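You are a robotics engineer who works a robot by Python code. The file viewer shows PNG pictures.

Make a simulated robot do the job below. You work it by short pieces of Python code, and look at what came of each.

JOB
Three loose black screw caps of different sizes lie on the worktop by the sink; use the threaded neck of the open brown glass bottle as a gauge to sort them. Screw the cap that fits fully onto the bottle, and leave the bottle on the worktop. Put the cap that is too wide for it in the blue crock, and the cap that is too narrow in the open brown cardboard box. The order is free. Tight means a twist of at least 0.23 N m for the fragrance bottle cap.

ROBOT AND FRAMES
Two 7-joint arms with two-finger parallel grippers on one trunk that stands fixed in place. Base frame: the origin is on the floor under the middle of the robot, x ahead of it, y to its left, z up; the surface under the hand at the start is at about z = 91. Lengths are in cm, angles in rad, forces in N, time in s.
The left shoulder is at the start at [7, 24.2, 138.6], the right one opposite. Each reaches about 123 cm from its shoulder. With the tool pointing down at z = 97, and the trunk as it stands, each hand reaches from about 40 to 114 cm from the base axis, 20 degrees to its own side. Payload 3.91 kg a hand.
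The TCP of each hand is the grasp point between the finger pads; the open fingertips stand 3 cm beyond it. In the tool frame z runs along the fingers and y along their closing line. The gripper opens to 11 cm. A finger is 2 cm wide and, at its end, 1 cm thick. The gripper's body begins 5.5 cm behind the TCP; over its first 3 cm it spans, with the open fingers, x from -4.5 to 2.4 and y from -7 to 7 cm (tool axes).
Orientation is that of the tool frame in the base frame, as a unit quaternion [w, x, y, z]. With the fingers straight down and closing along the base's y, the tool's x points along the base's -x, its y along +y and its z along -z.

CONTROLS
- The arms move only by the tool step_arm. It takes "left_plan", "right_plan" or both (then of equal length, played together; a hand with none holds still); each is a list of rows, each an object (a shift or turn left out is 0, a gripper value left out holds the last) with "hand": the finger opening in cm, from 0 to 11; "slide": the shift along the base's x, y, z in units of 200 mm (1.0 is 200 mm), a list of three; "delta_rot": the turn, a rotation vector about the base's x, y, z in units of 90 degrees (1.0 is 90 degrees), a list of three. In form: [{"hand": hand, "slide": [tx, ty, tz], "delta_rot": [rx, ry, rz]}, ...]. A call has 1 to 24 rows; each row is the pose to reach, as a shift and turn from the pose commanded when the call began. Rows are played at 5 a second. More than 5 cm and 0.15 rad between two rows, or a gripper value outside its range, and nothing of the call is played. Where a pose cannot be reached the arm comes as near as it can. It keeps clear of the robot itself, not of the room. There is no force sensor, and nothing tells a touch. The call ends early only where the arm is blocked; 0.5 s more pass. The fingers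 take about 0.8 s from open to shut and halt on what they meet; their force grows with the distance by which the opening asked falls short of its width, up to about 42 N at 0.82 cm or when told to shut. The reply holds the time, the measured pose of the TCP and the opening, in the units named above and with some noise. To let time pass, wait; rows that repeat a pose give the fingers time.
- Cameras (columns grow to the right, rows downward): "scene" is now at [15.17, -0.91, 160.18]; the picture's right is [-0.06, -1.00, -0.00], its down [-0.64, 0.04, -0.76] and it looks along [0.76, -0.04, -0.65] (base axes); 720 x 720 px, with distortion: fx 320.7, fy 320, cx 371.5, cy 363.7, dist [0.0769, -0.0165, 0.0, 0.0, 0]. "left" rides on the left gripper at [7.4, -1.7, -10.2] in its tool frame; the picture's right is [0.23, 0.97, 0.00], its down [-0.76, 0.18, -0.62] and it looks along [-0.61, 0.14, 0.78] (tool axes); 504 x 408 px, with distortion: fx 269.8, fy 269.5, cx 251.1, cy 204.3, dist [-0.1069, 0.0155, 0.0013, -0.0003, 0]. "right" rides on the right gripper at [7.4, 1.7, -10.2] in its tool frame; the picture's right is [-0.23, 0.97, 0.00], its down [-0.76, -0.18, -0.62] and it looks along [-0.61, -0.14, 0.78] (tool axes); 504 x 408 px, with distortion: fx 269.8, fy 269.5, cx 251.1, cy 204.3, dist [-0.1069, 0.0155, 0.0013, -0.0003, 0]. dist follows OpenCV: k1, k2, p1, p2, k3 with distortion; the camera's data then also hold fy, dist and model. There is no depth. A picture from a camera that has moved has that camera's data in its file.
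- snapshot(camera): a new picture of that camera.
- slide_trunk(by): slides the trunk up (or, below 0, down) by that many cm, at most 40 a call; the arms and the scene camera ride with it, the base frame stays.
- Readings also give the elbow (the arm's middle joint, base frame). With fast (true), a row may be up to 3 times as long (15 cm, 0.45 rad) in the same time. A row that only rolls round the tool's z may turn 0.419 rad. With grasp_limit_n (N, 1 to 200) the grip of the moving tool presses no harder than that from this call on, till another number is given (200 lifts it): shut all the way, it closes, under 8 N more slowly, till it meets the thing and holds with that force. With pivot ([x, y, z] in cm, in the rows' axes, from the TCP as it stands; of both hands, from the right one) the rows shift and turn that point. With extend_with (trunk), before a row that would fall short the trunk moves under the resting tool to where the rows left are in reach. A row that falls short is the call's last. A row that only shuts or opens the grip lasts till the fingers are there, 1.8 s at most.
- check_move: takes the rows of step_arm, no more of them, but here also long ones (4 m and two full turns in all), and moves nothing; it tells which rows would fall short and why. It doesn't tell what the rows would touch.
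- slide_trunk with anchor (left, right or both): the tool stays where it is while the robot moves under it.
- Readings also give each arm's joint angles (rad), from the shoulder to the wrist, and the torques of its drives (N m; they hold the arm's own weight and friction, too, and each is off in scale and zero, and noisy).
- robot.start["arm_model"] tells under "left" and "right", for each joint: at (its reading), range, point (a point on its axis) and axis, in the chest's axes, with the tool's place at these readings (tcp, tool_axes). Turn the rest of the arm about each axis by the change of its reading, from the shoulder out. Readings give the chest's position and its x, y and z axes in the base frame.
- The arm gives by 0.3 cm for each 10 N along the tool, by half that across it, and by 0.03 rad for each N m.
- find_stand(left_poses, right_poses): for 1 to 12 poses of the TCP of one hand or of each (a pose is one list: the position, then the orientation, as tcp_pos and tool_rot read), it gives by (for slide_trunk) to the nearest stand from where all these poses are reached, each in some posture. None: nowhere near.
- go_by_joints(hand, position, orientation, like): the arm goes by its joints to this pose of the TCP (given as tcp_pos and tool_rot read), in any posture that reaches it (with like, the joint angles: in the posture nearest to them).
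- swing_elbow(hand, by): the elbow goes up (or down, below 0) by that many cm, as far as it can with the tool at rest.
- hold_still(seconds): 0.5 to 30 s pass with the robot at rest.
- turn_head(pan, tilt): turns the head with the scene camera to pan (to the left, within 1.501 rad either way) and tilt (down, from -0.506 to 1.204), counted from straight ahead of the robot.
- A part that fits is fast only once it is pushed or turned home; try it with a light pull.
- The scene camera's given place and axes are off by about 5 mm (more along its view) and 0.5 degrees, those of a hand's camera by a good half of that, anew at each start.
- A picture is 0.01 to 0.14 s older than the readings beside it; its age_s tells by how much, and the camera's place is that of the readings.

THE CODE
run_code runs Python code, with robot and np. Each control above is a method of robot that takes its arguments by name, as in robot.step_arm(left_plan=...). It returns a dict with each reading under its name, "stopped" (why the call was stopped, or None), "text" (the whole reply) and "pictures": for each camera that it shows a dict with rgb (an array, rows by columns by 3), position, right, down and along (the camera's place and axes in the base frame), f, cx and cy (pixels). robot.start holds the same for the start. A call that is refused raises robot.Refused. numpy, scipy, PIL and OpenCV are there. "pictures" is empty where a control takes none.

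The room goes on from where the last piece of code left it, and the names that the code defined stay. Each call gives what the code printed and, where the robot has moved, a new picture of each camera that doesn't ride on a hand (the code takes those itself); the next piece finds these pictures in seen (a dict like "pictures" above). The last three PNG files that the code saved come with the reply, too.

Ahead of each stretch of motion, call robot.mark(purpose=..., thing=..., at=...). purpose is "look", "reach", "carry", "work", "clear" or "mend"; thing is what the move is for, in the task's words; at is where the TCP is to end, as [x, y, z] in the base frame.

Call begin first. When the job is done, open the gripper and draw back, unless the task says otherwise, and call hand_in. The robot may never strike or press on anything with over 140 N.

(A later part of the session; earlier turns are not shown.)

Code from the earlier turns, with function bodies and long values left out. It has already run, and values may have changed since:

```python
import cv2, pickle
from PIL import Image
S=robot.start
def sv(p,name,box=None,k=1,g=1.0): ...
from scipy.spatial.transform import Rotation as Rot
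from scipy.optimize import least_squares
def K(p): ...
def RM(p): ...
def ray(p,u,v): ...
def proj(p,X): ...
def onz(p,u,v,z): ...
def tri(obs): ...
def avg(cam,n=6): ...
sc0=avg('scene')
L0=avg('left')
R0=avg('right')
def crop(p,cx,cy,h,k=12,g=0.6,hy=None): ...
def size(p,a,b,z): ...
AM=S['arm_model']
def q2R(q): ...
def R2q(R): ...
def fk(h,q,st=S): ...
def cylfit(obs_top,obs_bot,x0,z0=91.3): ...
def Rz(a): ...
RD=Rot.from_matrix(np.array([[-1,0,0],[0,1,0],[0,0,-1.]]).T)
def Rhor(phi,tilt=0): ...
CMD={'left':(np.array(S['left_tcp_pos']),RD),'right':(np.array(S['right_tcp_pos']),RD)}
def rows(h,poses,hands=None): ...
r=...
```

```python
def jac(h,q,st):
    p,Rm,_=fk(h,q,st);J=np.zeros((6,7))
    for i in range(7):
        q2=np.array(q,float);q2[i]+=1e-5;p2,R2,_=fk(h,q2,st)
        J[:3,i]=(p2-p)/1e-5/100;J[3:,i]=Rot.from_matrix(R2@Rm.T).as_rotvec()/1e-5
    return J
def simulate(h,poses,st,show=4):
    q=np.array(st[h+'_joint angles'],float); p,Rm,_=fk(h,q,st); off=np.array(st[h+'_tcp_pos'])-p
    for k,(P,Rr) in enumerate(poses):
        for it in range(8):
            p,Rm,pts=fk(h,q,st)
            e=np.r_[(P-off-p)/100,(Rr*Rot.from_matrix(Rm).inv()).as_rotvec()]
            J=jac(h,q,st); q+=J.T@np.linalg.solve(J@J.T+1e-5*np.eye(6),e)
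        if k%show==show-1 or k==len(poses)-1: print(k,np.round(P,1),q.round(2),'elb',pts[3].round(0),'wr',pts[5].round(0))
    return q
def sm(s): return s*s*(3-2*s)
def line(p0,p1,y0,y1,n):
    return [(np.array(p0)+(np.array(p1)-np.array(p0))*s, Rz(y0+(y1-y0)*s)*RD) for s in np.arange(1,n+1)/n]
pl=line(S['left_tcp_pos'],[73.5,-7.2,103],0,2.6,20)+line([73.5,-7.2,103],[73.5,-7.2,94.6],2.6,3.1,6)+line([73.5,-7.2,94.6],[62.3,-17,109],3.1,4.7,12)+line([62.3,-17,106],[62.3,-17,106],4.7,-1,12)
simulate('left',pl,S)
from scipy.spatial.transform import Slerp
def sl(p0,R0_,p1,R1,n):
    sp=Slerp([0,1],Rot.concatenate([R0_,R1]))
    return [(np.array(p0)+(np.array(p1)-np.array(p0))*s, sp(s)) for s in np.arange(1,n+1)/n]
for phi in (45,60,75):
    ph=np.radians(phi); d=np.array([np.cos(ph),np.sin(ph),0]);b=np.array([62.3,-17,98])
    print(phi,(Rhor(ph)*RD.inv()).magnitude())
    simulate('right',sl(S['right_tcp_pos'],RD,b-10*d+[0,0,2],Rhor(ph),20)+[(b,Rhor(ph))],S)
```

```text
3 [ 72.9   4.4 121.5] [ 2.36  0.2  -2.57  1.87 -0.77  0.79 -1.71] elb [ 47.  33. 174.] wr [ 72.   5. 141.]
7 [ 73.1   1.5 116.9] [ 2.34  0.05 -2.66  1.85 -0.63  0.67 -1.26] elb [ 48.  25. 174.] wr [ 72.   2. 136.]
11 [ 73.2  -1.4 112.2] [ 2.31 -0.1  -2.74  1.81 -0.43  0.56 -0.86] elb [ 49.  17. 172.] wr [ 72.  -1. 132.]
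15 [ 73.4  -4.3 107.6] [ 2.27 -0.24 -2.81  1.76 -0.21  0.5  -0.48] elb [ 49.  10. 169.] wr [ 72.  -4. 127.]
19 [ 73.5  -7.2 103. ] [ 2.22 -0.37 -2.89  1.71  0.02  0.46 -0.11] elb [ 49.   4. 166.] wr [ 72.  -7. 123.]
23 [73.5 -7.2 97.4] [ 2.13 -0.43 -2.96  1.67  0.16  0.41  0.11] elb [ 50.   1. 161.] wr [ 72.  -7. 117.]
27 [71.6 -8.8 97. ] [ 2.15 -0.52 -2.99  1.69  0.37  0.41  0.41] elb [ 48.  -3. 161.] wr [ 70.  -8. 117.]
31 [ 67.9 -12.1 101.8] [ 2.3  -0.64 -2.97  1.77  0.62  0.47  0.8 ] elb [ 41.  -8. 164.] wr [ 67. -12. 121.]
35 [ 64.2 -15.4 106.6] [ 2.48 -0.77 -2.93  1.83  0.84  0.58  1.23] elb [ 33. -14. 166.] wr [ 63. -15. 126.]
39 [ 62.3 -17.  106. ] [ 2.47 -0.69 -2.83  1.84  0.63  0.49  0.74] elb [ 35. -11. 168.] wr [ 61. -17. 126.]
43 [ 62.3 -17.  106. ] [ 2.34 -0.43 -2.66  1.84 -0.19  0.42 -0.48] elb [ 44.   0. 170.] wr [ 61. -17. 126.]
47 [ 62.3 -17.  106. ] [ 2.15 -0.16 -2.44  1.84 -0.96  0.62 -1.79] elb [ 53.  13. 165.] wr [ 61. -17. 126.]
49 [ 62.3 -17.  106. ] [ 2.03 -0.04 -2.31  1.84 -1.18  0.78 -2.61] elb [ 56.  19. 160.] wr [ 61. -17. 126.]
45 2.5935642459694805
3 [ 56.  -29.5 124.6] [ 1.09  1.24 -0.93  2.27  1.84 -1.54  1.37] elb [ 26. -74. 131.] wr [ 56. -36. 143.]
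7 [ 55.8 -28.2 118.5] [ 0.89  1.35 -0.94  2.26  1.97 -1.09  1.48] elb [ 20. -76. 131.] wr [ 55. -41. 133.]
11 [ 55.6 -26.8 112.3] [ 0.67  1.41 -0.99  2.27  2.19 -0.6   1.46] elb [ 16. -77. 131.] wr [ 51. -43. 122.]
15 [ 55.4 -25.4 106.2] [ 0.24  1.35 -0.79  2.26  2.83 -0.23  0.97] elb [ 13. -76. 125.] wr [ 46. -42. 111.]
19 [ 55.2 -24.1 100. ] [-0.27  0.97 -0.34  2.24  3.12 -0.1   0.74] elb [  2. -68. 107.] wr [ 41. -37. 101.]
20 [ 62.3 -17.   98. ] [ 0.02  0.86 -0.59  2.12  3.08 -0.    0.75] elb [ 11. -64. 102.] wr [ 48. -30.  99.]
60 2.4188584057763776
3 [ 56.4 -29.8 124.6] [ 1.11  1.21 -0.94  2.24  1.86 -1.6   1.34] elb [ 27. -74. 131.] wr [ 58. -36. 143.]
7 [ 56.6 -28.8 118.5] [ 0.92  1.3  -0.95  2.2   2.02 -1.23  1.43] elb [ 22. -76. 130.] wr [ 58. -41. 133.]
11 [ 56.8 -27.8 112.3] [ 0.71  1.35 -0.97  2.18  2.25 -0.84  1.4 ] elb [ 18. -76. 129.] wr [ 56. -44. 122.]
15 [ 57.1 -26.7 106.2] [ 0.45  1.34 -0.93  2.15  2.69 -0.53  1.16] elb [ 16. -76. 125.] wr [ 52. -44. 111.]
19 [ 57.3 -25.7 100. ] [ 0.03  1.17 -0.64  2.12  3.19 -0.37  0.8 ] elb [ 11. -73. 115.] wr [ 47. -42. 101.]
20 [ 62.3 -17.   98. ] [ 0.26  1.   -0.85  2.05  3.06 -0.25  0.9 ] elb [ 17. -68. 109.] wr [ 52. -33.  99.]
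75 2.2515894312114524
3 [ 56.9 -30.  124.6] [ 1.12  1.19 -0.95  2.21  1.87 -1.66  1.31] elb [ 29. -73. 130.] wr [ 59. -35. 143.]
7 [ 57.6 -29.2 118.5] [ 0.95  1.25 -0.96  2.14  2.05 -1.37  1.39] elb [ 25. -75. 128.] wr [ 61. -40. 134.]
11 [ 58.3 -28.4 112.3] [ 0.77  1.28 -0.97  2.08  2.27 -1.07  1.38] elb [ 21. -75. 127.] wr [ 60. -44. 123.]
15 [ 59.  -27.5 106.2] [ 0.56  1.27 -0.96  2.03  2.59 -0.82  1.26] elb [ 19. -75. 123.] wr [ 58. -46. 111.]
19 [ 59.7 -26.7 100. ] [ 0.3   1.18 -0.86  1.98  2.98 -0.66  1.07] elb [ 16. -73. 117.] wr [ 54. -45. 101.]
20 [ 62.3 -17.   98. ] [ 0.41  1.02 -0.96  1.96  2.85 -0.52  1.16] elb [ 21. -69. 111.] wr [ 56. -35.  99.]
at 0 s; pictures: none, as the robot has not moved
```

```python
def brief(r):
    print('t',r.get('t'),'stopped',r['stopped'])
    for h in ('left','right'):
        if h+'_tcp_pos' in r:
            Rm=q2R(r[h+'_tool_rot']); e=(Rm*CMD[h][1].inv()).as_rotvec()
            print(h,r[h+'_tcp_pos'],'err',np.round(np.array(r[h+'_tcp_pos'])-CMD[h][0],2),e.round(3),'w',r[h+'_grip_width'],'\n   q',r[h+'_joint angles'],'tq',r[h+'_joint torques'],'elb',r[h+'_elbow'])
    print('chest',r.get('chest position'))
LOG=[]
def go(left=None,right=None,lh=None,rh=None,check=True,**kw):
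    global last
    a={}
    if left is not None: a['left_plan']=rows('left',left,lh)
    if right is not None: a['right_plan']=rows('right',right,rh)
    if check:
        c=robot.check_move(**a)
        if 'every row is in reach' not in c['text']:
            print('CHECK',c['text']); return None
    r=robot.step_arm(**a,**kw)
    if left is not None: CMD['left']=(np.array(left[-1][0],float),left[-1][1])
    if right is not None: CMD['right']=(np.array(right[-1][0],float),right[-1][1])
    last=r; LOG.append(r); brief(r); return r
PHI=np.radians(55); TIL=np.radians(8); RB=Rhor(PHI,TIL); dB=RB.as_matrix()[:,2]
B=np.array([62.2,-17.0,97.4]); pre=B-9.5*dB
pR0=np.array(S['right_tcp_pos']); sp=Slerp([0,1],Rot.concatenate([RD,RB]))
print((RB*RD.inv()).magnitude(),pre)
N=24
PR=[]
for i in range(1,N+1):
    s=i/N; p=pR0+(pre-pR0)*s
    p=p-np.array([dB[0],dB[1],0])*2.0*np.sin(np.pi*s)
    PR.append((p,sp(min(1,i/20))))
PL=line(S['left_tcp_pos'],[73.5,-7.2,101.5],0,3.45,N)
print(robot.check_move(left_plan=rows('left',PL),right_plan=rows('right',PR))['text'])
simulate('right',PR,S)
robot.mark(purpose='reach',thing='middle black screw cap (left hand) and brown glass bottle (right hand)',at=[73.5,-7.2,94.6])
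r=go(PL[:10],PR[:10],lh=np.linspace(10.5,7,10),rh=np.linspace(10.8,8.5,10))
print(r['text'],r['pictures'].keys())
L1=avg('left');R1=avg('right')
sv(L1,'b.png',None,2,0.8); sv(R1,'c.png',None,2,0.8)
```

```text
2.4296817081817648 [ 56.80405292 -24.70621107  98.72214446]
left hand would fall short: row 22, 23, 24 (row 22: joint 7 at its end (1 is at the shoulder); short by 0.4 cm and 1.902 rad; another posture of the arm reaches the last pose; with extend_with the robot looks for a place from which the rows are in reach)
3 [ 55.7 -30.7 125.4] [ 1.12  1.24 -0.93  2.26  1.85 -1.6   1.36] elb [ 26. -74. 132.] wr [ 57. -36. 144.]
7 [ 55.4 -30.2 120.1] [ 0.94  1.36 -0.94  2.25  1.99 -1.22  1.5 ] elb [ 20. -76. 132.] wr [ 56. -42. 136.]
11 [ 55.4 -29.4 114.7] [ 0.77  1.44 -0.99  2.25  2.18 -0.8   1.54] elb [ 16. -77. 132.] wr [ 53. -45. 126.]
15 [ 55.6 -28.2 109.4] [ 0.57  1.45 -1.03  2.25  2.55 -0.4   1.37] elb [ 14. -78. 131.] wr [ 49. -45. 116.]
19 [ 56.1 -26.5 104.1] [ 0.01  1.29 -0.6   2.25  3.28 -0.15  0.81] elb [ 10. -76. 121.] wr [ 44. -42. 107.]
23 [ 56.8 -24.7  98.7] [ 0.06  1.2  -0.7   2.18  3.22 -0.16  0.78] elb [ 11. -74. 117.] wr [ 45. -40. 102.]
t 1.3 stopped stopped in row 4 (left hand): the arm was blocked; the commanded pose is now the measured one
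left [72.75, 5.91, 123.4] err [-0.34  4.65  7.56] [ 0.002  0.007 -1.069] w 9.35 
   q [2.251, 0.386, -2.36, 1.881, -1.026, 0.998, -1.7] tq [48.04, -4.39, 17.76, -7.48, 0.45, -0.52, -0.07] elb [48.26, 42.19, 168.57]
right [55.85, -30.72, 127.31] err [ 0.51 -0.84  9.9 ] [-0.557 -0.288  0.641] w 9.99 
   q [1.232, 1.21, -1.002, 2.269, 1.81, -1.696, 1.295] tq [16.98, 10.26, 14.94, -0.94, 0.19, 0.23, -0.23] elb [28.48, -74.03, 132.92]
chest [1.19, -0.26, 138.35]
t: 1.3
left_tcp_pos: [72.75, 5.91, 123.4]
left_tool_rot: [-0.002, -0.183, 0.983, 0.003]
left_grip_width: 9.35
left_joint angles: [2.251, 0.386, -2.36, 1.881, -1.026, 0.998, -1.7]
left_joint torques: [48.04, -4.39, 17.76, -7.48, 0.45, -0.52, -0.07]
left_elbow: [48.26, 42.19, 168.57]
right_tcp_pos: [55.85, -30.72, 127.31]
right_tool_rot: [-0.052, 0.113, 0.987, 0.098]
right_grip_width: 9.99
right_joint angles: [1.232, 1.21, -1.002, 2.269, 1.81, -1.696, 1.295]
right_joint torques: [16.98, 10.26, 14.94, -0.94, 0.19, 0.23, -0.23]
right_elbow: [28.48, -74.03, 132.92]
left joints allow a turn about the tool's z of: [1.396, -4.887]
right joints allow a turn about the tool's z of: [1.745, -4.189]
trunk travel left (down, up): [-83.0, 11.0]
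chest position: [1.19, -0.26, 138.35]
chest axes: [[1.0, -0.0001, -0.0086], [0.0001, 1.0, 0.0021], [0.0086, -0.0021, 1.0]]
head pan, tilt: [-0.058, 0.693]
stopped in row 4 (left hand): the arm was blocked; the commanded pose is now the measured one dict_keys([])
at 1 s; pictures: scene, b.png, c.png
```

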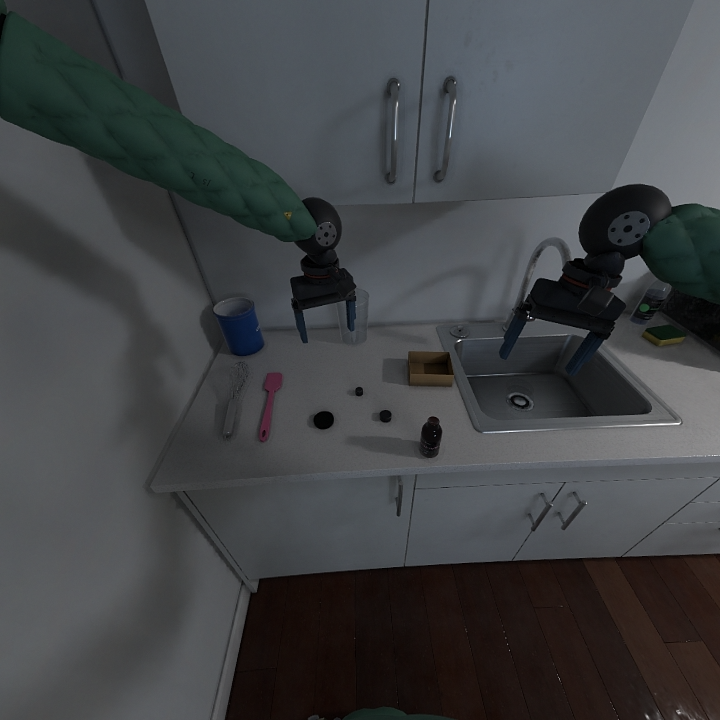

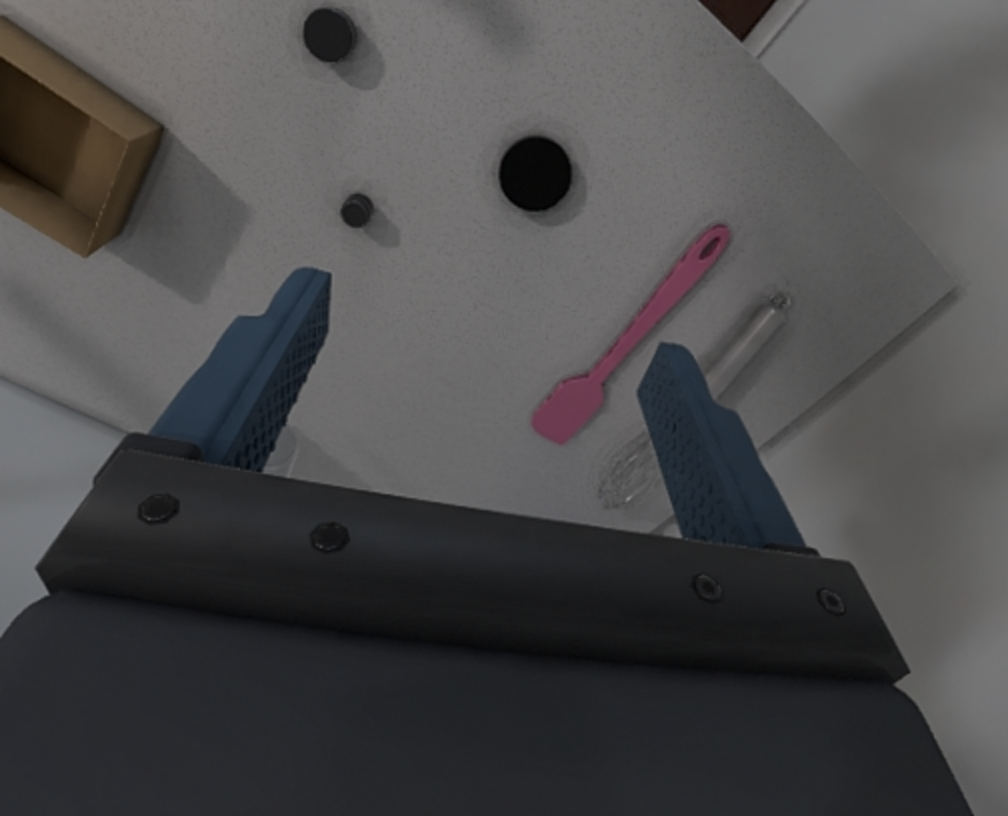

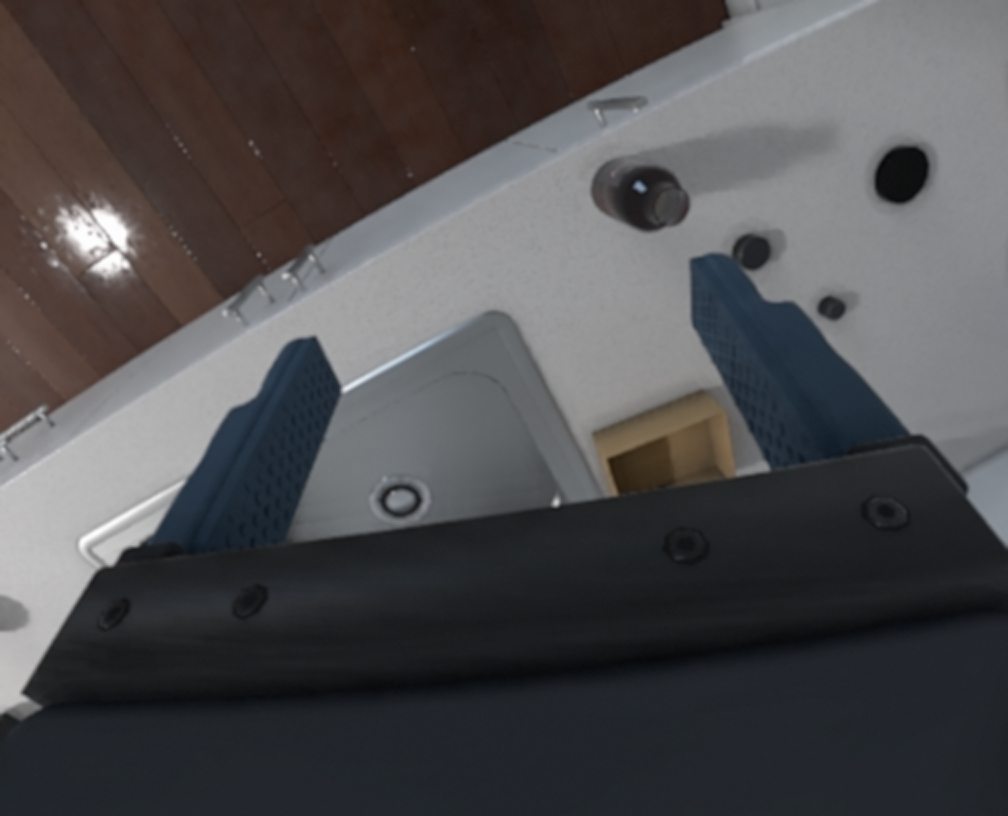

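```python
def sync(r,hs=('left','right')):
    for h in hs: CMD[h]=(np.array(r[h+'_tcp_pos'],float),q2R(r[h+'_tool_rot']))
sync(last)
def swivel(h,q,st):
    p,Rm,pts=fk(h,q,st); s,e,w=pts[1],pts[3],pts[5]
    a=(w-s)/np.linalg.norm(w-s); up=np.array([0,0,1.])-a*a[2];up/=np.linalg.norm(up); out=np.cross(up,a)*(1 if h=='left' else -1)
    v=e-s; return np.degrees(np.arctan2(v@out,v@up)), np.hypot(v@out,v@up)
for st in (S,last):
    for h in ('left','right'): print(h,np.round(swivel(h,st[h+'_joint angles'],st),1))
def yawrow(dp,a): return {'slide':[float(v)/20 for v in dp],'delta_rot':[0,0,float(a/(np.pi/2))]}
for k in (0,2,5,10,20):
    print(k,robot.check_move(left_plan=[yawrow((0,0,0),0)]*k+[yawrow((0,0,0),-2.2)])['text'][:150])
for k in (2,5,10,20):
    print('wiggle',k,robot.check_move(left_plan=[yawrow((0,0,0.5*(i%2)),0) for i in range(k)]+[yawrow((0,0,0),-2.2)])['text'][:150])
for k in (0,5,20):
    print('ccw',k,robot.check_move(left_plan=[yawrow((0,0,0),0)]*k+[yawrow((0,0,0),3),yawrow((0,0,0),5.8)])['text'][:150])
for a in np.arange(1.1,1.6,0.05):
    print(round(a,2),robot.check_move(left_plan=[yawrow((0,0,0),-a)])['text'][:130])
```

```text
left [38.3 39.9]
right [106.2  45.7]
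left [45.9 39.7]
right [103.   45.4]
0 left hand would fall short: row 1 (row 1: joint 7 at its end (1 is at the shoulder); short by 0.0 cm and 0.716 rad; another posture of the arm reaches
2 left hand would fall short: row 3 (row 3: joint 7 at its end (1 is at the shoulder); short by 0.0 cm and 0.716 rad; another posture of the arm reaches
5 left hand would fall short: row 6 (row 6: joint 7 at its end (1 is at the shoulder); short by 0.0 cm and 0.716 rad; another posture of the arm reaches
10 left hand would fall short: row 11 (row 11: joint 7 at its end (1 is at the shoulder); short by 0.0 cm and 0.716 rad; another posture of the arm reach
20 left hand would fall short: row 21 (row 21: joint 7 at its end (1 is at the shoulder); short by 0.0 cm and 0.716 rad; another posture of the arm reach
wiggle 2 left hand would fall short: row 3 (row 3: joint 7 at its end (1 is at the shoulder); short by 0.2 cm and 0.716 rad; another posture of the arm reaches
wiggle 5 left hand would fall short: row 6 (row 6: joint 7 at its end (1 is at the shoulder); short by 0.0 cm and 0.716 rad; another posture of the arm reaches
wiggle 10 left hand would fall short: row 11 (row 11: joint 7 at its end (1 is at the shoulder); short by 0.1 cm and 0.716 rad; another posture of the arm reach
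wiggle 20 left hand would fall short: row 21 (row 21: joint 7 at its end (1 is at the shoulder); short by 0.2 cm and 0.716 rad; another posture of the arm reach
ccw 0 left hand would fall short: row 2 (row 2: joint 3, 7 at its end (1 is at the shoulder); short by 0.2 cm and 0.89 rad; another posture of the arm reach
ccw 5 left hand would fall short: row 7 (row 7: joint 3, 7 at its end (1 is at the shoulder); short by 0.2 cm and 0.89 rad; another posture of the arm reach
ccw 20 left hand would fall short: row 22 (row 22: joint 3, 7 at its end (1 is at the shoulder); short by 0.2 cm and 0.89 rad; another posture of the arm rea
1.1 every row is in reach
1.15 every row is in reach
1.2 every row is in reach
1.25 every row is in reach
1.3 every row is in reach
1.35 every row is in reach
1.4 every row is in reach
1.45 every row is in reach
1.5 every row is in reach
1.55 left hand would fall short: row 1 (row 1: joint 7 at its end (1 is at the shoulder); short by 0.0 cm and 0.07 rad; another posture
at 1 s; pictures: scene
```

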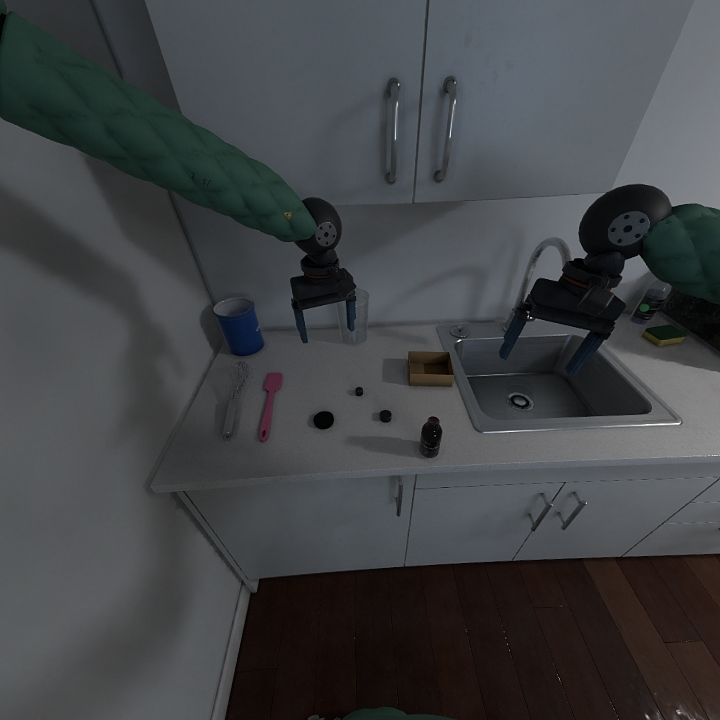

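```python
def ik_sw(h,P,Rr,psi,st,q0=None,dz=0):
    q=np.array(st[h+'_joint angles'],float); off=np.array(st[h+'_tcp_pos'])-fk(h,q,st)[0]
    def res(x):
        p,Rm,_=fk(h,x,st)
        return np.r_[(np.array(P)-[0,0,dz]-off-p)/50,(Rr*Rot.from_matrix(Rm).inv()).as_rotvec(),np.radians((swivel(h,x,st)[0]-psi+180)%360-180)]
    s=least_squares(res,q if q0 is None else q0); return s.x,fk(h,s.x,st)[2][3]+[0,0,dz],s.cost
for name,P in dict(now=CMD['left'][0],mid_hi=[73.5,-7.2,112],mid=[73.5,-7.2,94.5],bottle=[62.2,-17,106],big=[73.4,9.4,94.5]).items():
    print(name);q=None
    for psi in (30,40,50,60,75,90,105,120,140,160):
        q,e,c=ik_sw('left',P,Rz(0.37)*RD,psi,last,q); print('  ',psi,q.round(2),e.round(1))
```

```text
now
   30 [ 2.39  0.22 -2.58  1.88 -0.76  0.82 -1.89] [ 45.6  34.1 175.2]
   40 [ 2.31  0.33 -2.45  1.88 -0.93  0.92 -1.76] [ 47.4  39.5 171.3]
   50 [ 2.21  0.43 -2.3   1.88 -1.08  1.05 -1.67] [ 49.   44.1 166.4]
   60 [ 2.09  0.51 -2.13  1.88 -1.21  1.18 -1.6 ] [ 50.4  47.9 160.7]
   75 [ 1.87  0.59 -1.85  1.88 -1.37  1.39 -1.53] [ 52.1  51.5 151.2]
   90 [ 1.62  0.62 -1.55  1.88 -1.51  1.61 -1.51] [ 53.2  52.6 140.9]
   105 [ 1.38  0.58 -1.25  1.88 -1.66  1.83 -1.51] [ 53.5  51.1 130.6]
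   120 [ 1.17  0.49 -0.97  1.88 -1.82  2.04 -1.55] [ 53.   47.1 121.1]
   140 [ 0.95  0.31 -0.67  1.88 -2.09  2.31 -1.68] [ 51.3  38.4 110.5]
   160 [ 0.81  0.07 -0.42  1.88 -2.5   2.53 -1.97] [ 48.5  26.8 103.7]
mid_hi
   30 [ 2.18  0.01 -2.5   1.74 -0.83  0.74 -1.7 ] [ 53.2  22.9 166.8]
   40 [ 2.09  0.11 -2.38  1.74 -1.02  0.85 -1.58] [ 55.1  27.9 163.1]
   50 [ 2.    0.2  -2.24  1.74 -1.18  0.97 -1.5 ] [ 56.7  32.2 158.5]
   60 [ 1.89  0.27 -2.1   1.74 -1.31  1.1  -1.45] [ 57.9  35.8 153.2]
   75 [ 1.7   0.35 -1.87  1.74 -1.48  1.31 -1.41] [ 58.7  39.5 144.3]
   90 [ 1.5   0.38 -1.61  1.74 -1.65  1.51 -1.41] [ 58.4  41.  134.7]
   105 [ 1.3   0.37 -1.36  1.74 -1.81  1.72 -1.44] [ 57.1  40.3 125.1]
   120 [ 1.1   0.3  -1.12  1.74 -1.98  1.91 -1.51] [ 54.7  37.3 116.2]
   140 [ 0.89  0.16 -0.83  1.74 -2.27  2.15 -1.67] [ 50.3  30.2 106.3]
   160 [ 0.72 -0.04 -0.58  1.74 -2.66  2.32 -1.95] [44.9 20.3 99.9]
mid
   30 [ 1.93 -0.06 -2.59  1.64 -1.01  0.59 -1.58] [ 58.6  19.3 154.4]
   40 [ 1.86  0.04 -2.47  1.64 -1.2   0.71 -1.49] [ 59.7  24.3 151. ]
   50 [ 1.78  0.13 -2.33  1.64 -1.36  0.84 -1.43] [ 60.3  28.9 146.9]
   60 [ 1.68  0.21 -2.19  1.64 -1.49  0.97 -1.41] [ 60.4  32.7 142.1]
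   75 [ 1.51  0.3  -1.96  1.64 -1.66  1.17 -1.41] [ 59.5  37.1 134. ]
   90 [ 1.33  0.35 -1.72  1.64 -1.82  1.36 -1.44] [ 57.4  39.4 125.3]
   105 [ 1.13  0.35 -1.46  1.64 -1.98  1.55 -1.51] [ 54.2  39.6 116.7]
   120 [ 0.94  0.31 -1.21  1.64 -2.16  1.72 -1.6 ] [ 50.3  37.6 108.6]
   140 [ 0.72  0.19 -0.91  1.64 -2.44  1.92 -1.78] [44.2 31.8 99.7]
   160 [ 0.55  0.02 -0.64  1.64 -2.77  2.06 -2.03] [37.8 23.  93.8]
bottle
   30 [ 2.14 -0.15 -2.43  1.83 -0.98  0.63 -1.36] [ 53.3  13.7 164.5]
   40 [ 2.04 -0.06 -2.32  1.83 -1.16  0.76 -1.25] [ 56.1  18.5 160.7]
   50 [ 1.94  0.03 -2.21  1.83 -1.3   0.9  -1.18] [ 58.2  22.9 156. ]
   60 [ 1.83  0.1  -2.09  1.83 -1.42  1.04 -1.15] [ 59.8  26.6 150.5]
   75 [ 1.65  0.18 -1.9   1.83 -1.58  1.25 -1.13] [ 60.7  30.8 141.3]
   90 [ 1.45  0.23 -1.69  1.83 -1.73  1.46 -1.15] [ 60.   33.  131.4]
   105 [ 1.24  0.23 -1.47  1.83 -1.87  1.67 -1.2 ] [ 57.7  33.  121.5]
   120 [ 1.04  0.19 -1.26  1.83 -2.04  1.87 -1.28] [ 54.   31.  112.3]
   140 [ 0.8   0.07 -1.    1.83 -2.31  2.11 -1.46] [ 47.2  25.2 102.1]
   160 [ 0.59 -0.09 -0.78  1.83 -2.68  2.28 -1.74] [39.1 16.7 95.5]
big
   30 [ 1.97  0.18 -2.68  1.78 -1.15  0.54 -1.65] [ 57.6  32.4 156.1]
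   40 [ 1.9   0.29 -2.55  1.78 -1.32  0.67 -1.57] [ 57.5  38.  152.5]
   50 [ 1.82  0.4  -2.41  1.78 -1.46  0.81 -1.53] [ 57.   42.9 148.1]
   60 [ 1.71  0.49 -2.25  1.78 -1.57  0.95 -1.52] [ 56.  47. 143.]
   75 [ 1.52  0.59 -1.97  1.78 -1.71  1.16 -1.54] [ 53.8  51.4 134.4]
   90 [ 1.29  0.63 -1.66  1.78 -1.86  1.37 -1.59] [ 50.8  53.4 125.2]
   105 [ 1.04  0.62 -1.35  1.78 -2.    1.56 -1.66] [ 47.2  52.9 116. ]
   120 [ 0.83  0.55 -1.05  1.78 -2.17  1.75 -1.76] [ 43.3  49.9 107.4]
   140 [ 0.6   0.38 -0.72  1.78 -2.43  1.96 -1.96] [38.1 42.4 97.9]
   160 [ 0.45  0.17 -0.44  1.78 -2.76  2.1  -2.23] [33.4 31.7 91.7]
at 1 s; pictures: none, as the robot has not moved
```

```python
N=18
p0=CMD['left'][0]; tgt=np.array([73.5,-7.2,101.5])
fy=np.cumsum([4.2,3.8,2.7,1.5,0.7,0.2]+[0]*12);fy/=fy[-1]
PL=[]
for i in range(N):
    s=(i+1)/N; sz=1-(1-s)**1.4
    PL.append((np.array([p0[0]+(tgt[0]-p0[0])*s,p0[1]+(tgt[1]-p0[1])*fy[i],p0[2]+(tgt[2]-p0[2])*sz]),Rz(0.37+2.6*s)*RD))
pR0,RR0=CMD['right']; sp=Slerp([0,1],Rot.concatenate([RR0,RB])); print((RB*RR0.inv()).magnitude())
pre=B-9.5*dB+[0,0,0.8]
PR=[]
for i in range(1,N+1):
    s=i/N; p=pR0+(pre-pR0)*s-np.array([dB[0],dB[1],0])*1.5*np.sin(np.pi*s)
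    PR.append((p,sp(min(1,i/15))))
robot.mark(purpose='reach',thing='middle black screw cap (left hand) and brown glass bottle (right hand)',at=[73.5,-7.2,94.6])
r=go(PL,PR,lh=np.linspace(9,6,N),rh=np.linspace(9.8,8.5,N))
if r:
    if r['stopped']: sync(r)
    print([swivel(h,r[h+'_joint angles'],r) for h in ('left','right')])
    L2=avg('left');R2=avg('right')
    sv(L2,'b.png',None,2,0.8); sv(R2,'c.png',None,2,0.8)
```

```text
2.111512778488267
t 7.1 stopped None
left [73.39, -7.26, 101.69] err [-0.11 -0.06  0.19] [ 0.004  0.002 -0.003] w 6.02 
   q [1.833, 0.199, -2.241, 1.695, -1.351, 0.941, 1.166] tq [54.39, 0.87, 18.55, -3.78, 0.49, -0.66, -0.2] elb [59.57, 32.0, 150.14]
right [56.56, -24.89, 99.6] err [-0.24 -0.18  0.08] [-0.003  0.002  0.005] w 8.46 
   q [-0.051, 1.141, -0.539, 2.192, 2.62, -0.171, 1.358] tq [6.98, 31.11, 12.25, 10.18, 0.0, -0.28, -0.21] elb [8.7, -72.24, 113.97]
chest [1.19, -0.55, 138.37]
[(np.float64(54.01930729404593), np.float64(36.43928969344013)), (np.float64(97.13039174779615), np.float64(44.387047895621706))]
at 7 s; pictures: scene, b.png, c.png
```

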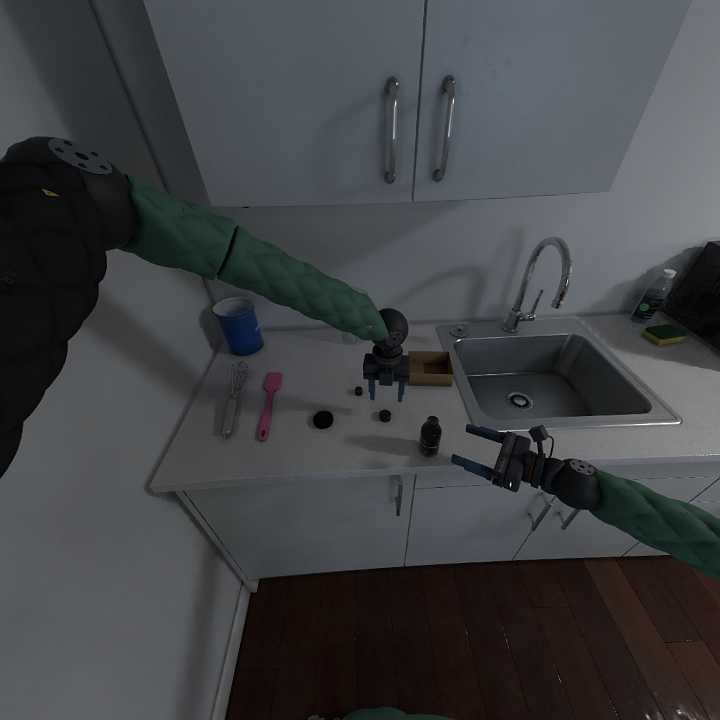

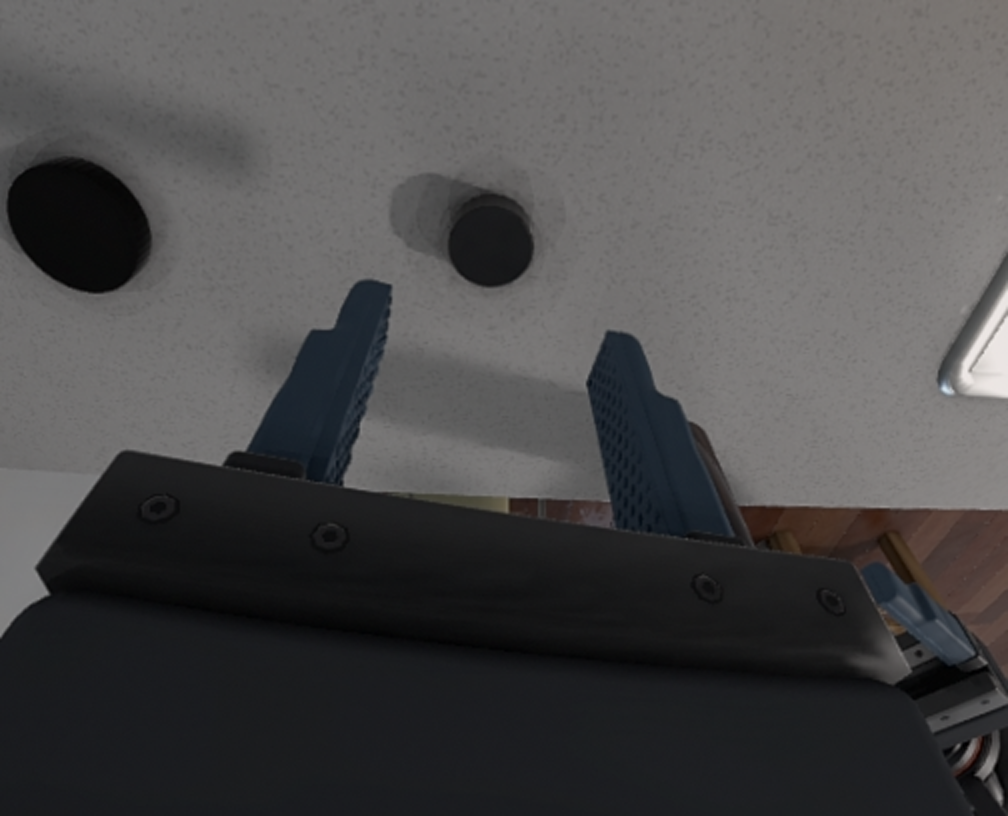

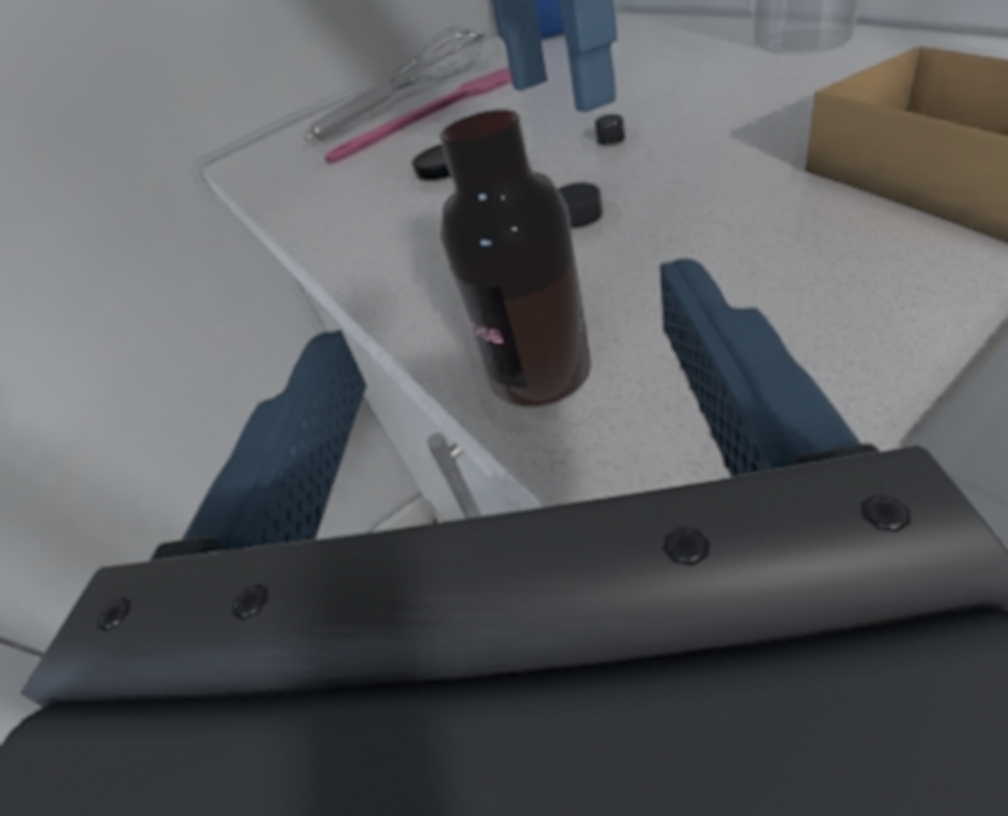

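```python
st2=last
Image.fromarray(crop(L2,245,150,80,7,hy=65)).save('a.png')
Image.fromarray(crop(R2,262,125,70,6,hy=85)).save('b.png')
Image.fromarray(crop(L2,42,112,42,9,g=0.4)).save('c.png')
```

```text
at 7 s; pictures: a.png, b.png, c.png
```

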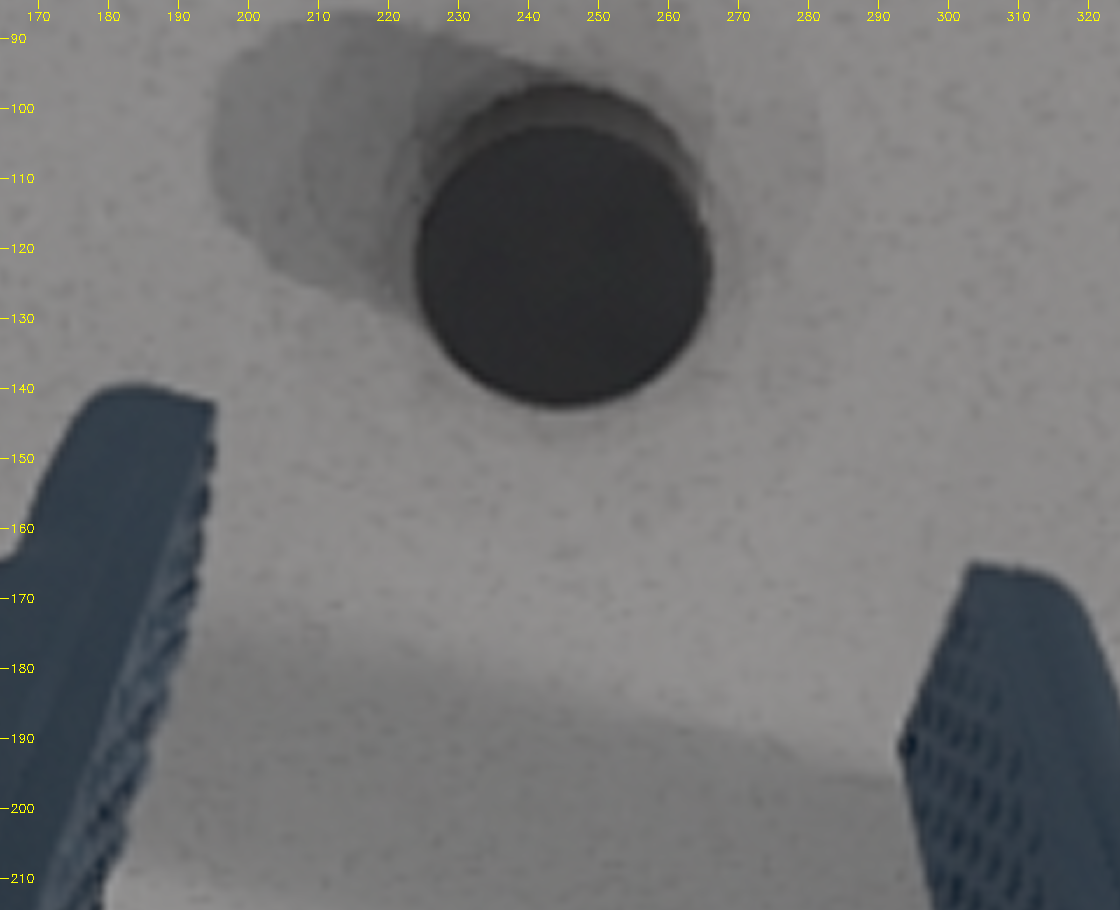

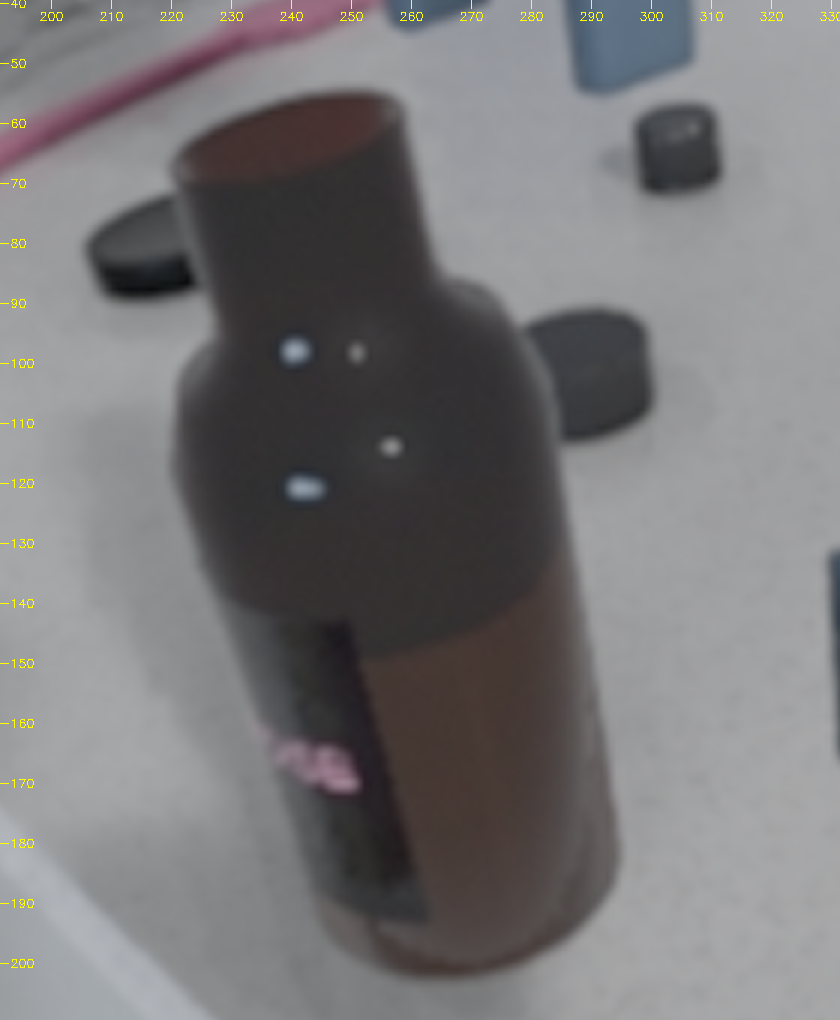

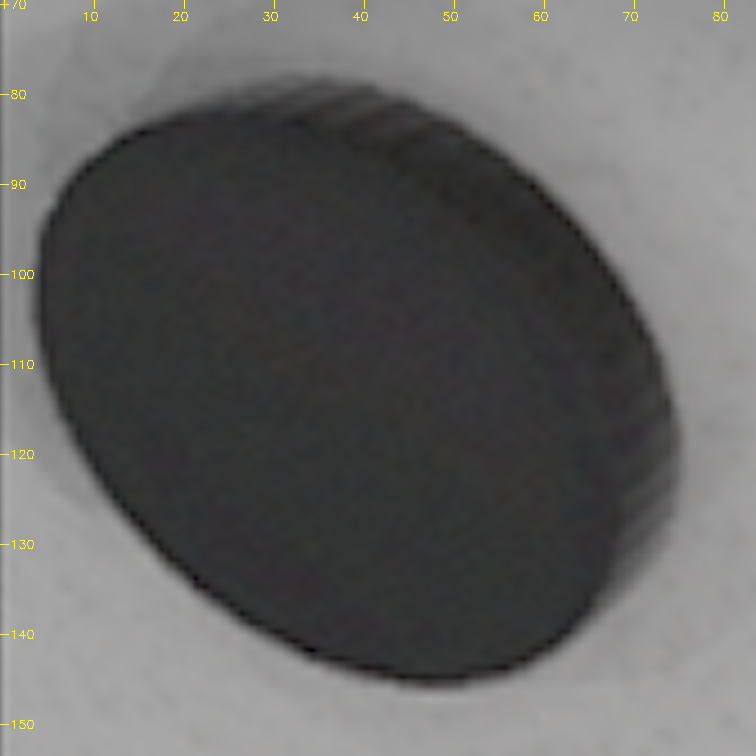

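```python
from scipy.ndimage import map_coordinates, gaussian_filter
from scipy.spatial import ConvexHull
def corr(p,c):
    q=dict(p); M=RM(p); q['position']=np.array(p['position'])+M.T@c[:3]
    M2=Rot.from_rotvec(c[3:]).as_matrix()@M; q['right'],q['down'],q['along']=M2; return q
TH=np.linspace(0,2*np.pi,72,endpoint=False)
def circ(x,y,z,r): return np.c_[x+r*np.cos(TH),y+r*np.sin(TH),np.full(len(TH),z)]
def hull2(p,pts):
    uv=proj(p,pts); return uv[ConvexHull(uv).vertices]
def sdist(poly,P):
    a=poly;b=np.roll(poly,-1,0);e=b-a;n=np.c_[e[:,1],-e[:,0]];n/=np.linalg.norm(n,axis=1)[:,None]+1e-12
    return ((P[:,None,:]-a[None])*n[None]).sum(2).max(1)
def gray(p):
    if 'g' not in p: p['g']=gaussian_filter(np.array(p['rgb'],float).mean(2),0.5)
    return p['g']
def edges(p,poly,w=3,n=48,ming=6,keep=None,sign=1):
    g=gray(p); a=poly;b=np.roll(poly,-1,0);L=np.linalg.norm(b-a,axis=1);cs=np.r_[0,np.cumsum(L)];out=[]
    for s in np.linspace(0,cs[-1],n,endpoint=False):
        i=min(np.searchsorted(cs,s,'right')-1,len(a)-1);e=(b[i]-a[i])/L[i];P=a[i]+e*(s-cs[i]);nn=np.array([e[1],-e[0]])
        if keep and not keep(P): continue
        t=np.arange(-w,w+.01,0.1);X=P+t[:,None]*nn
        if X.min()<1 or X[:,0].max()>g.shape[1]-2 or X[:,1].max()>g.shape[0]-2: continue
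        v=map_coordinates(g,[X[:,1],X[:,0]],order=3,prefilter=False);d=sign*np.gradient(v,t);k=d.argmax()
        if d[k]>ming and 0<k<len(t)-1: out.append(X[k])
    return np.array(out).reshape(-1,2)
VIEWS={'L0':(L0,'l'),'L1':(L1,'l'),'L2':(L2,'l'),'R0':(R0,'r'),'R1':(R1,'r'),'R2':(R2,'r'),'s0':(sc0,'s')}
par=dict(z0=[91.2],mid=[73.5,-7.2,1.57,1.7],big=[73.4,9.4,2.64,1.4],small=[83.3,-0.7,1.05,1.8],bot=[62.2,-17,2.45,8.0,1.33,11.8],l=[0]*6,r=[0]*6,s=[0]*6)
def shape(P,n):
    z0=P['z0'][0]
    if n in('mid','big','small'):
        x,y,r,h=P[n]; return np.r_[circ(x,y,z0,r),circ(x,y,z0+h,r)]
    x,y,r,h,rn,H=P['bot']
    if n=='body': return np.r_[circ(x,y,z0+0.15,r),circ(x,y,z0+h,r)]
    if n=='neck': return np.r_[circ(x,y,z0+H-2.2,rn),circ(x,y,z0+H,rn)]
def draw(P,v,names,cx,cy,h,k,hy=None,E=None):
    p,c=VIEWS[v]; im=crop(p,cx,cy,h,k,hy=hy); q=corr(p,np.array(P[c],float)); o=np.array([int(cx-h),int(cy-(hy or h))])
    for n in names:
        cv2.polylines(im,[np.round((hull2(q,shape(P,n))-o)*k+(k-1)/2).astype(np.int32)],True,(0,255,0),1)
        if E and (v,n) in E:
            for e in E[(v,n)]: cv2.circle(im,tuple(int(t) for t in np.round((e-o)*k+(k-1)/2)),2,(255,0,0),-1)
    return im
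# coarse: centres by hand
cen={('L0','mid'):(154.7,47),('L0','big'):(264.3,71.3),('L0','small'):(192.9,117.6),('L1','mid'):(164.5,17),('L1','big'):(267.5,86.5),('L1','small'):(178,105),
('L2','mid'):(245,119.7),('L2','big'):(39.3,112),('R0','mid'):(392.2,124.1),('R0','big'):(475.6,109.2),('R1','mid'):(375.7,125.3),('R1','big'):(450.5,87),('R1','small'):(415.5,153.7),
('R2','small'):(304.5,64.3),('s0','mid'):(385,415.8),('s0','big'):(323.3,419.8),('s0','small'):(358.6,391)}
E={}
for (v,n),uv in cen.items():
    p,c=VIEWS[v]; poly=hull2(p,shape(par,n)); poly=poly-(poly.max(0)+poly.min(0))/2+uv
    E[(v,n)]=edges(p,poly,w=2.5)
E[('R2','neck')]=np.array([(220,67),(224,62),(232,58.3),(242,55.3),(251,54.3),(257,55.3),(259,58),(261,70),(263.5,81),(225.5,86)])
E[('R2','body')]=np.array([(222.3,125),(228,142),(236.5,168),(244,192),(250,199.3),(265,202.7),(280,199.5),(290,193),(295,183),(292,162),(288,137),(285.3,118)])
E[('R0','neck')]=np.array([(368.7,89),(367,95),(362,99.7),(357,100.5)])
E[('R0','body')]=np.array([(325.3,75),(328,67),(334,61.5),(341,59.6),(329,84),(335,91)])
E[('s0','neck')]=np.array([(426.9,420),(429,417),(432.5,415.9),(436.5,417.3),(438.5,420.5)])
E[('s0','body')]=np.array([(418.7,449),(421,454.5),(429,457.4),(436,454.5),(438.6,449),(440.2,440),(420,438)])
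def fit(P,E,free=None,extra=None):
    keys=free or list(P); x0=np.concatenate([P[k] for k in keys]).astype(float)
    def un(x):
        Q=dict(P);i=0
        for k in keys: Q[k]=x[i:i+len(P[k])];i+=len(P[k])
        return Q
    def res(x):
        Q=un(x);out=[]
        C={v:corr(p,np.array(Q[c],float)) for v,(p,c) in VIEWS.items()}
        for (v,n),e in E.items():
            if len(e): out.append(sdist(hull2(C[v],shape(Q,n)),e)/0.5*min(1,np.sqrt(12/len(e))))
        for c,s in (('l',0.6),('r',0.6),('s',1)): out.append(np.array(Q[c])/np.array([.35,.35,.5,.006,.006,.006])/s)
        out.append([(Q['bot'][3]-8)/0.2])
        if extra: out.append(extra(Q))
        return np.concatenate(out)
    s=least_squares(res,x0,loss='soft_l1',x_scale='jac',diff_step=None); Q=un(s.x)
    sd=un(np.sqrt(np.diag(np.linalg.pinv(s.jac.T@s.jac))))
    for k in keys: print(k,np.round(Q[k],3),'+-',np.round(sd[k],3))
    print({k:round(float(np.sqrt(np.mean(sdist(hull2(corr(VIEWS[k[0]][0],np.array(Q[VIEWS[k[0]][1]],float)),shape(Q,k[1])),e)**2))),2) for k,e in E.items() if len(e)})
    return Q
P1=fit(par,E)
Image.fromarray(draw(P1,'L2',['mid','big'],140,115,140,4,hy=45,E=E)).save('a.png')
Image.fromarray(draw(P1,'R2',['mid','big','small','neck','body'],262,125,70,6,hy=85,E=E)).save('b.png')
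```

```text
z0 [91.155] +- [0.07]
mid [73.402 -7.053  1.637  1.452] +- [0.035 0.03  0.014 0.068]
big [73.369  9.911  2.719  1.081] +- [0.042 0.051 0.015 0.054]
small [ 8.3316e+01 -6.0000e-02  1.1210e+00  1.5850e+00] +- [0.042 0.045 0.016 0.057]
bot [ 62.264 -16.804   2.389   7.999   1.312  11.382] +- [0.067 0.041 0.02  0.2   0.017 0.062]
l [ 0.01  -0.    -0.676  0.    -0.012 -0.001] +- [0.088 0.106 0.108 0.003 0.003 0.002]
r [ 0.103  0.062  0.148 -0.003  0.001  0.01 ] +- [0.085 0.068 0.159 0.002 0.001 0.003]
s [-0.395 -0.043  0.152  0.001  0.004 -0.007] +- [0.394 0.263 0.294 0.003 0.004 0.004]
{('L0', 'mid'): 0.36, ('L0', 'big'): 0.2, ('L0', 'small'): 0.22, ('L1', 'mid'): 0.42, ('L1', 'big'): 0.24, ('L1', 'small'): 0.16, ('L2', 'mid'): 0.67, ('L2', 'big'): 0.26, ('R0', 'mid'): 0.27, ('R0', 'big'): 0.27, ('R1', 'mid'): 0.4, ('R1', 'big'): 0.33, ('R1', 'small'): 0.24, ('R2', 'small'): 0.17, ('s0', 'mid'): 0.19, ('s0', 'big'): 0.13, ('s0', 'small'): 0.15, ('R2', 'neck'): 0.13, ('R2', 'body'): 0.34, ('R0', 'neck'): 0.19, ('R0', 'body'): 0.34, ('s0', 'neck'): 0.17, ('s0', 'body'): 0.37}
at 7 s; pictures: a.png, b.png
```

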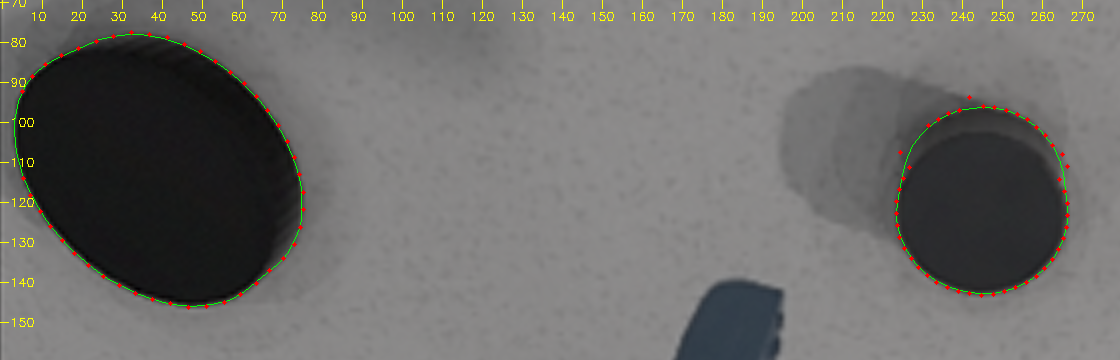

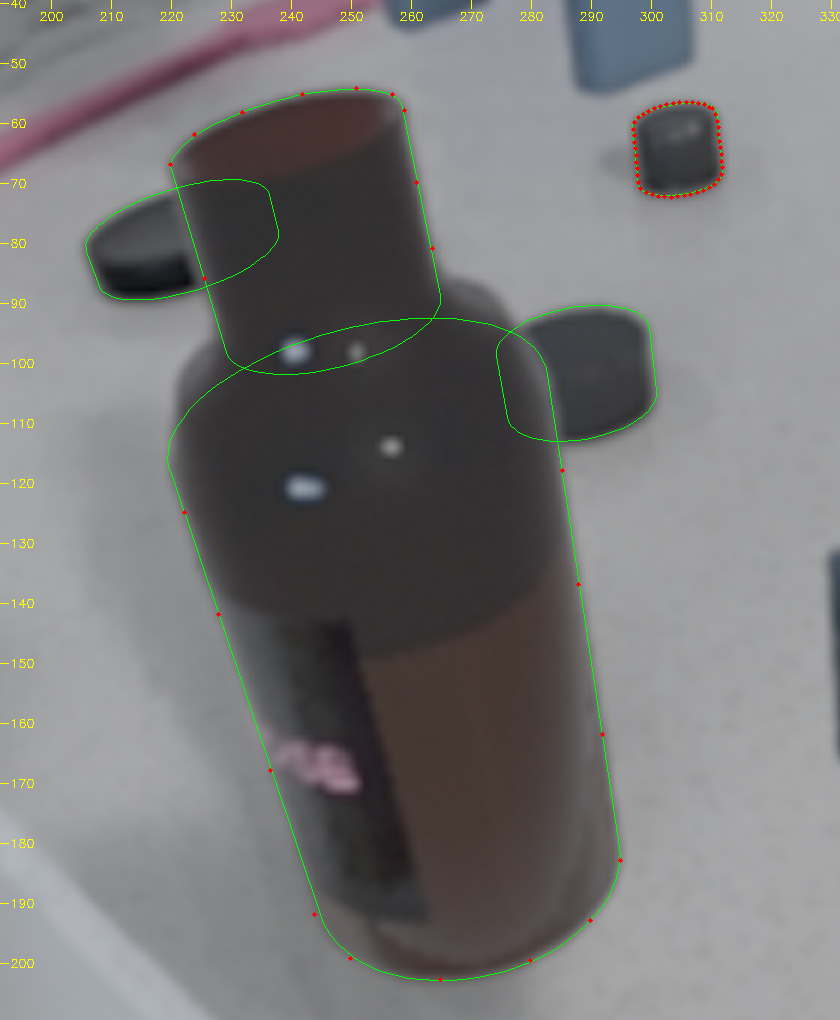

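```python
def tool(st,h): return np.array(st[h+'_tcp_pos'],float),q2R(st[h+'_tool_rot']).as_matrix()
def toolcam(p,st,h):
    t,Rm=tool(st,h); q=dict(p); q['position']=Rm.T@(p['position']-t)
    for k in('right','down','along'): q[k]=Rm.T@p[k]
    return q
def ony(p,u,v,y):
    d=ray(p,u,v); return p['position']+d*(y-p['position'][1])/d[1]
for nm,c in (('raw',np.zeros(6)),('corr',np.array(P1['l']))):
    tc=toolcam(corr(L2,c),st2,'left'); print(nm,tc['position'].round(2))
    print('  ',ony(tc,303,165,3.01).round(2),ony(tc,292.8,191,3.01).round(2))
    for z in (2.8,3.0,3.2): print('  ',z,onz(tc,195.5,142,z).round(2),onz(tc,303,165,z).round(2),onz(tc,292.8,191,z).round(2))
t,Rm=tool(st2,'left'); q=corr(R2,np.array(P1['r']))
im=crop(q,280,35,40,12,hy=28); o=np.array([240,7])
for sy in(-1,1):
    pts=np.array([[1,3.01*sy,3],[-1,3.01*sy,3],[-1,4.01*sy,3],[1,4.01*sy,3]])@Rm.T+t
    cv2.polylines(im,[np.round((proj(q,pts)-o)*12+5.5).astype(np.int32)],True,(0,255,0),1)
Image.fromarray(im).save('a.png')
```

```text
raw [  7.33  -1.68 -10.21]
   [0.38 3.01 3.22] [-1.48  3.01  3.18]
   2.8 [ 0.64 -3.11  2.8 ] [0.6  2.86 2.8 ] [-1.23  2.88  2.8 ]
   3.0 [ 0.53 -3.13  3.  ] [0.5  2.93 3.  ] [-1.36  2.95  3.  ]
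   3.2 [ 0.43 -3.16  3.2 ] [0.39 3.   3.2 ] [-1.49  3.02  3.2 ]
corr [  7.75  -1.77 -10.74]
   [0.98 3.01 2.42] [-0.83  3.01  2.35]
   2.8 [ 0.81 -3.08  2.8 ] [0.78 3.15 2.8 ] [-1.12  3.17  2.8 ]
   3.0 [ 0.71 -3.1   3.  ] [0.68 3.22 3.  ] [-1.25  3.25  3.  ]
   3.2 [ 0.61 -3.12  3.2 ] [0.58 3.29 3.2 ] [-1.38  3.32  3.2 ]
at 7 s; pictures: a.png
```

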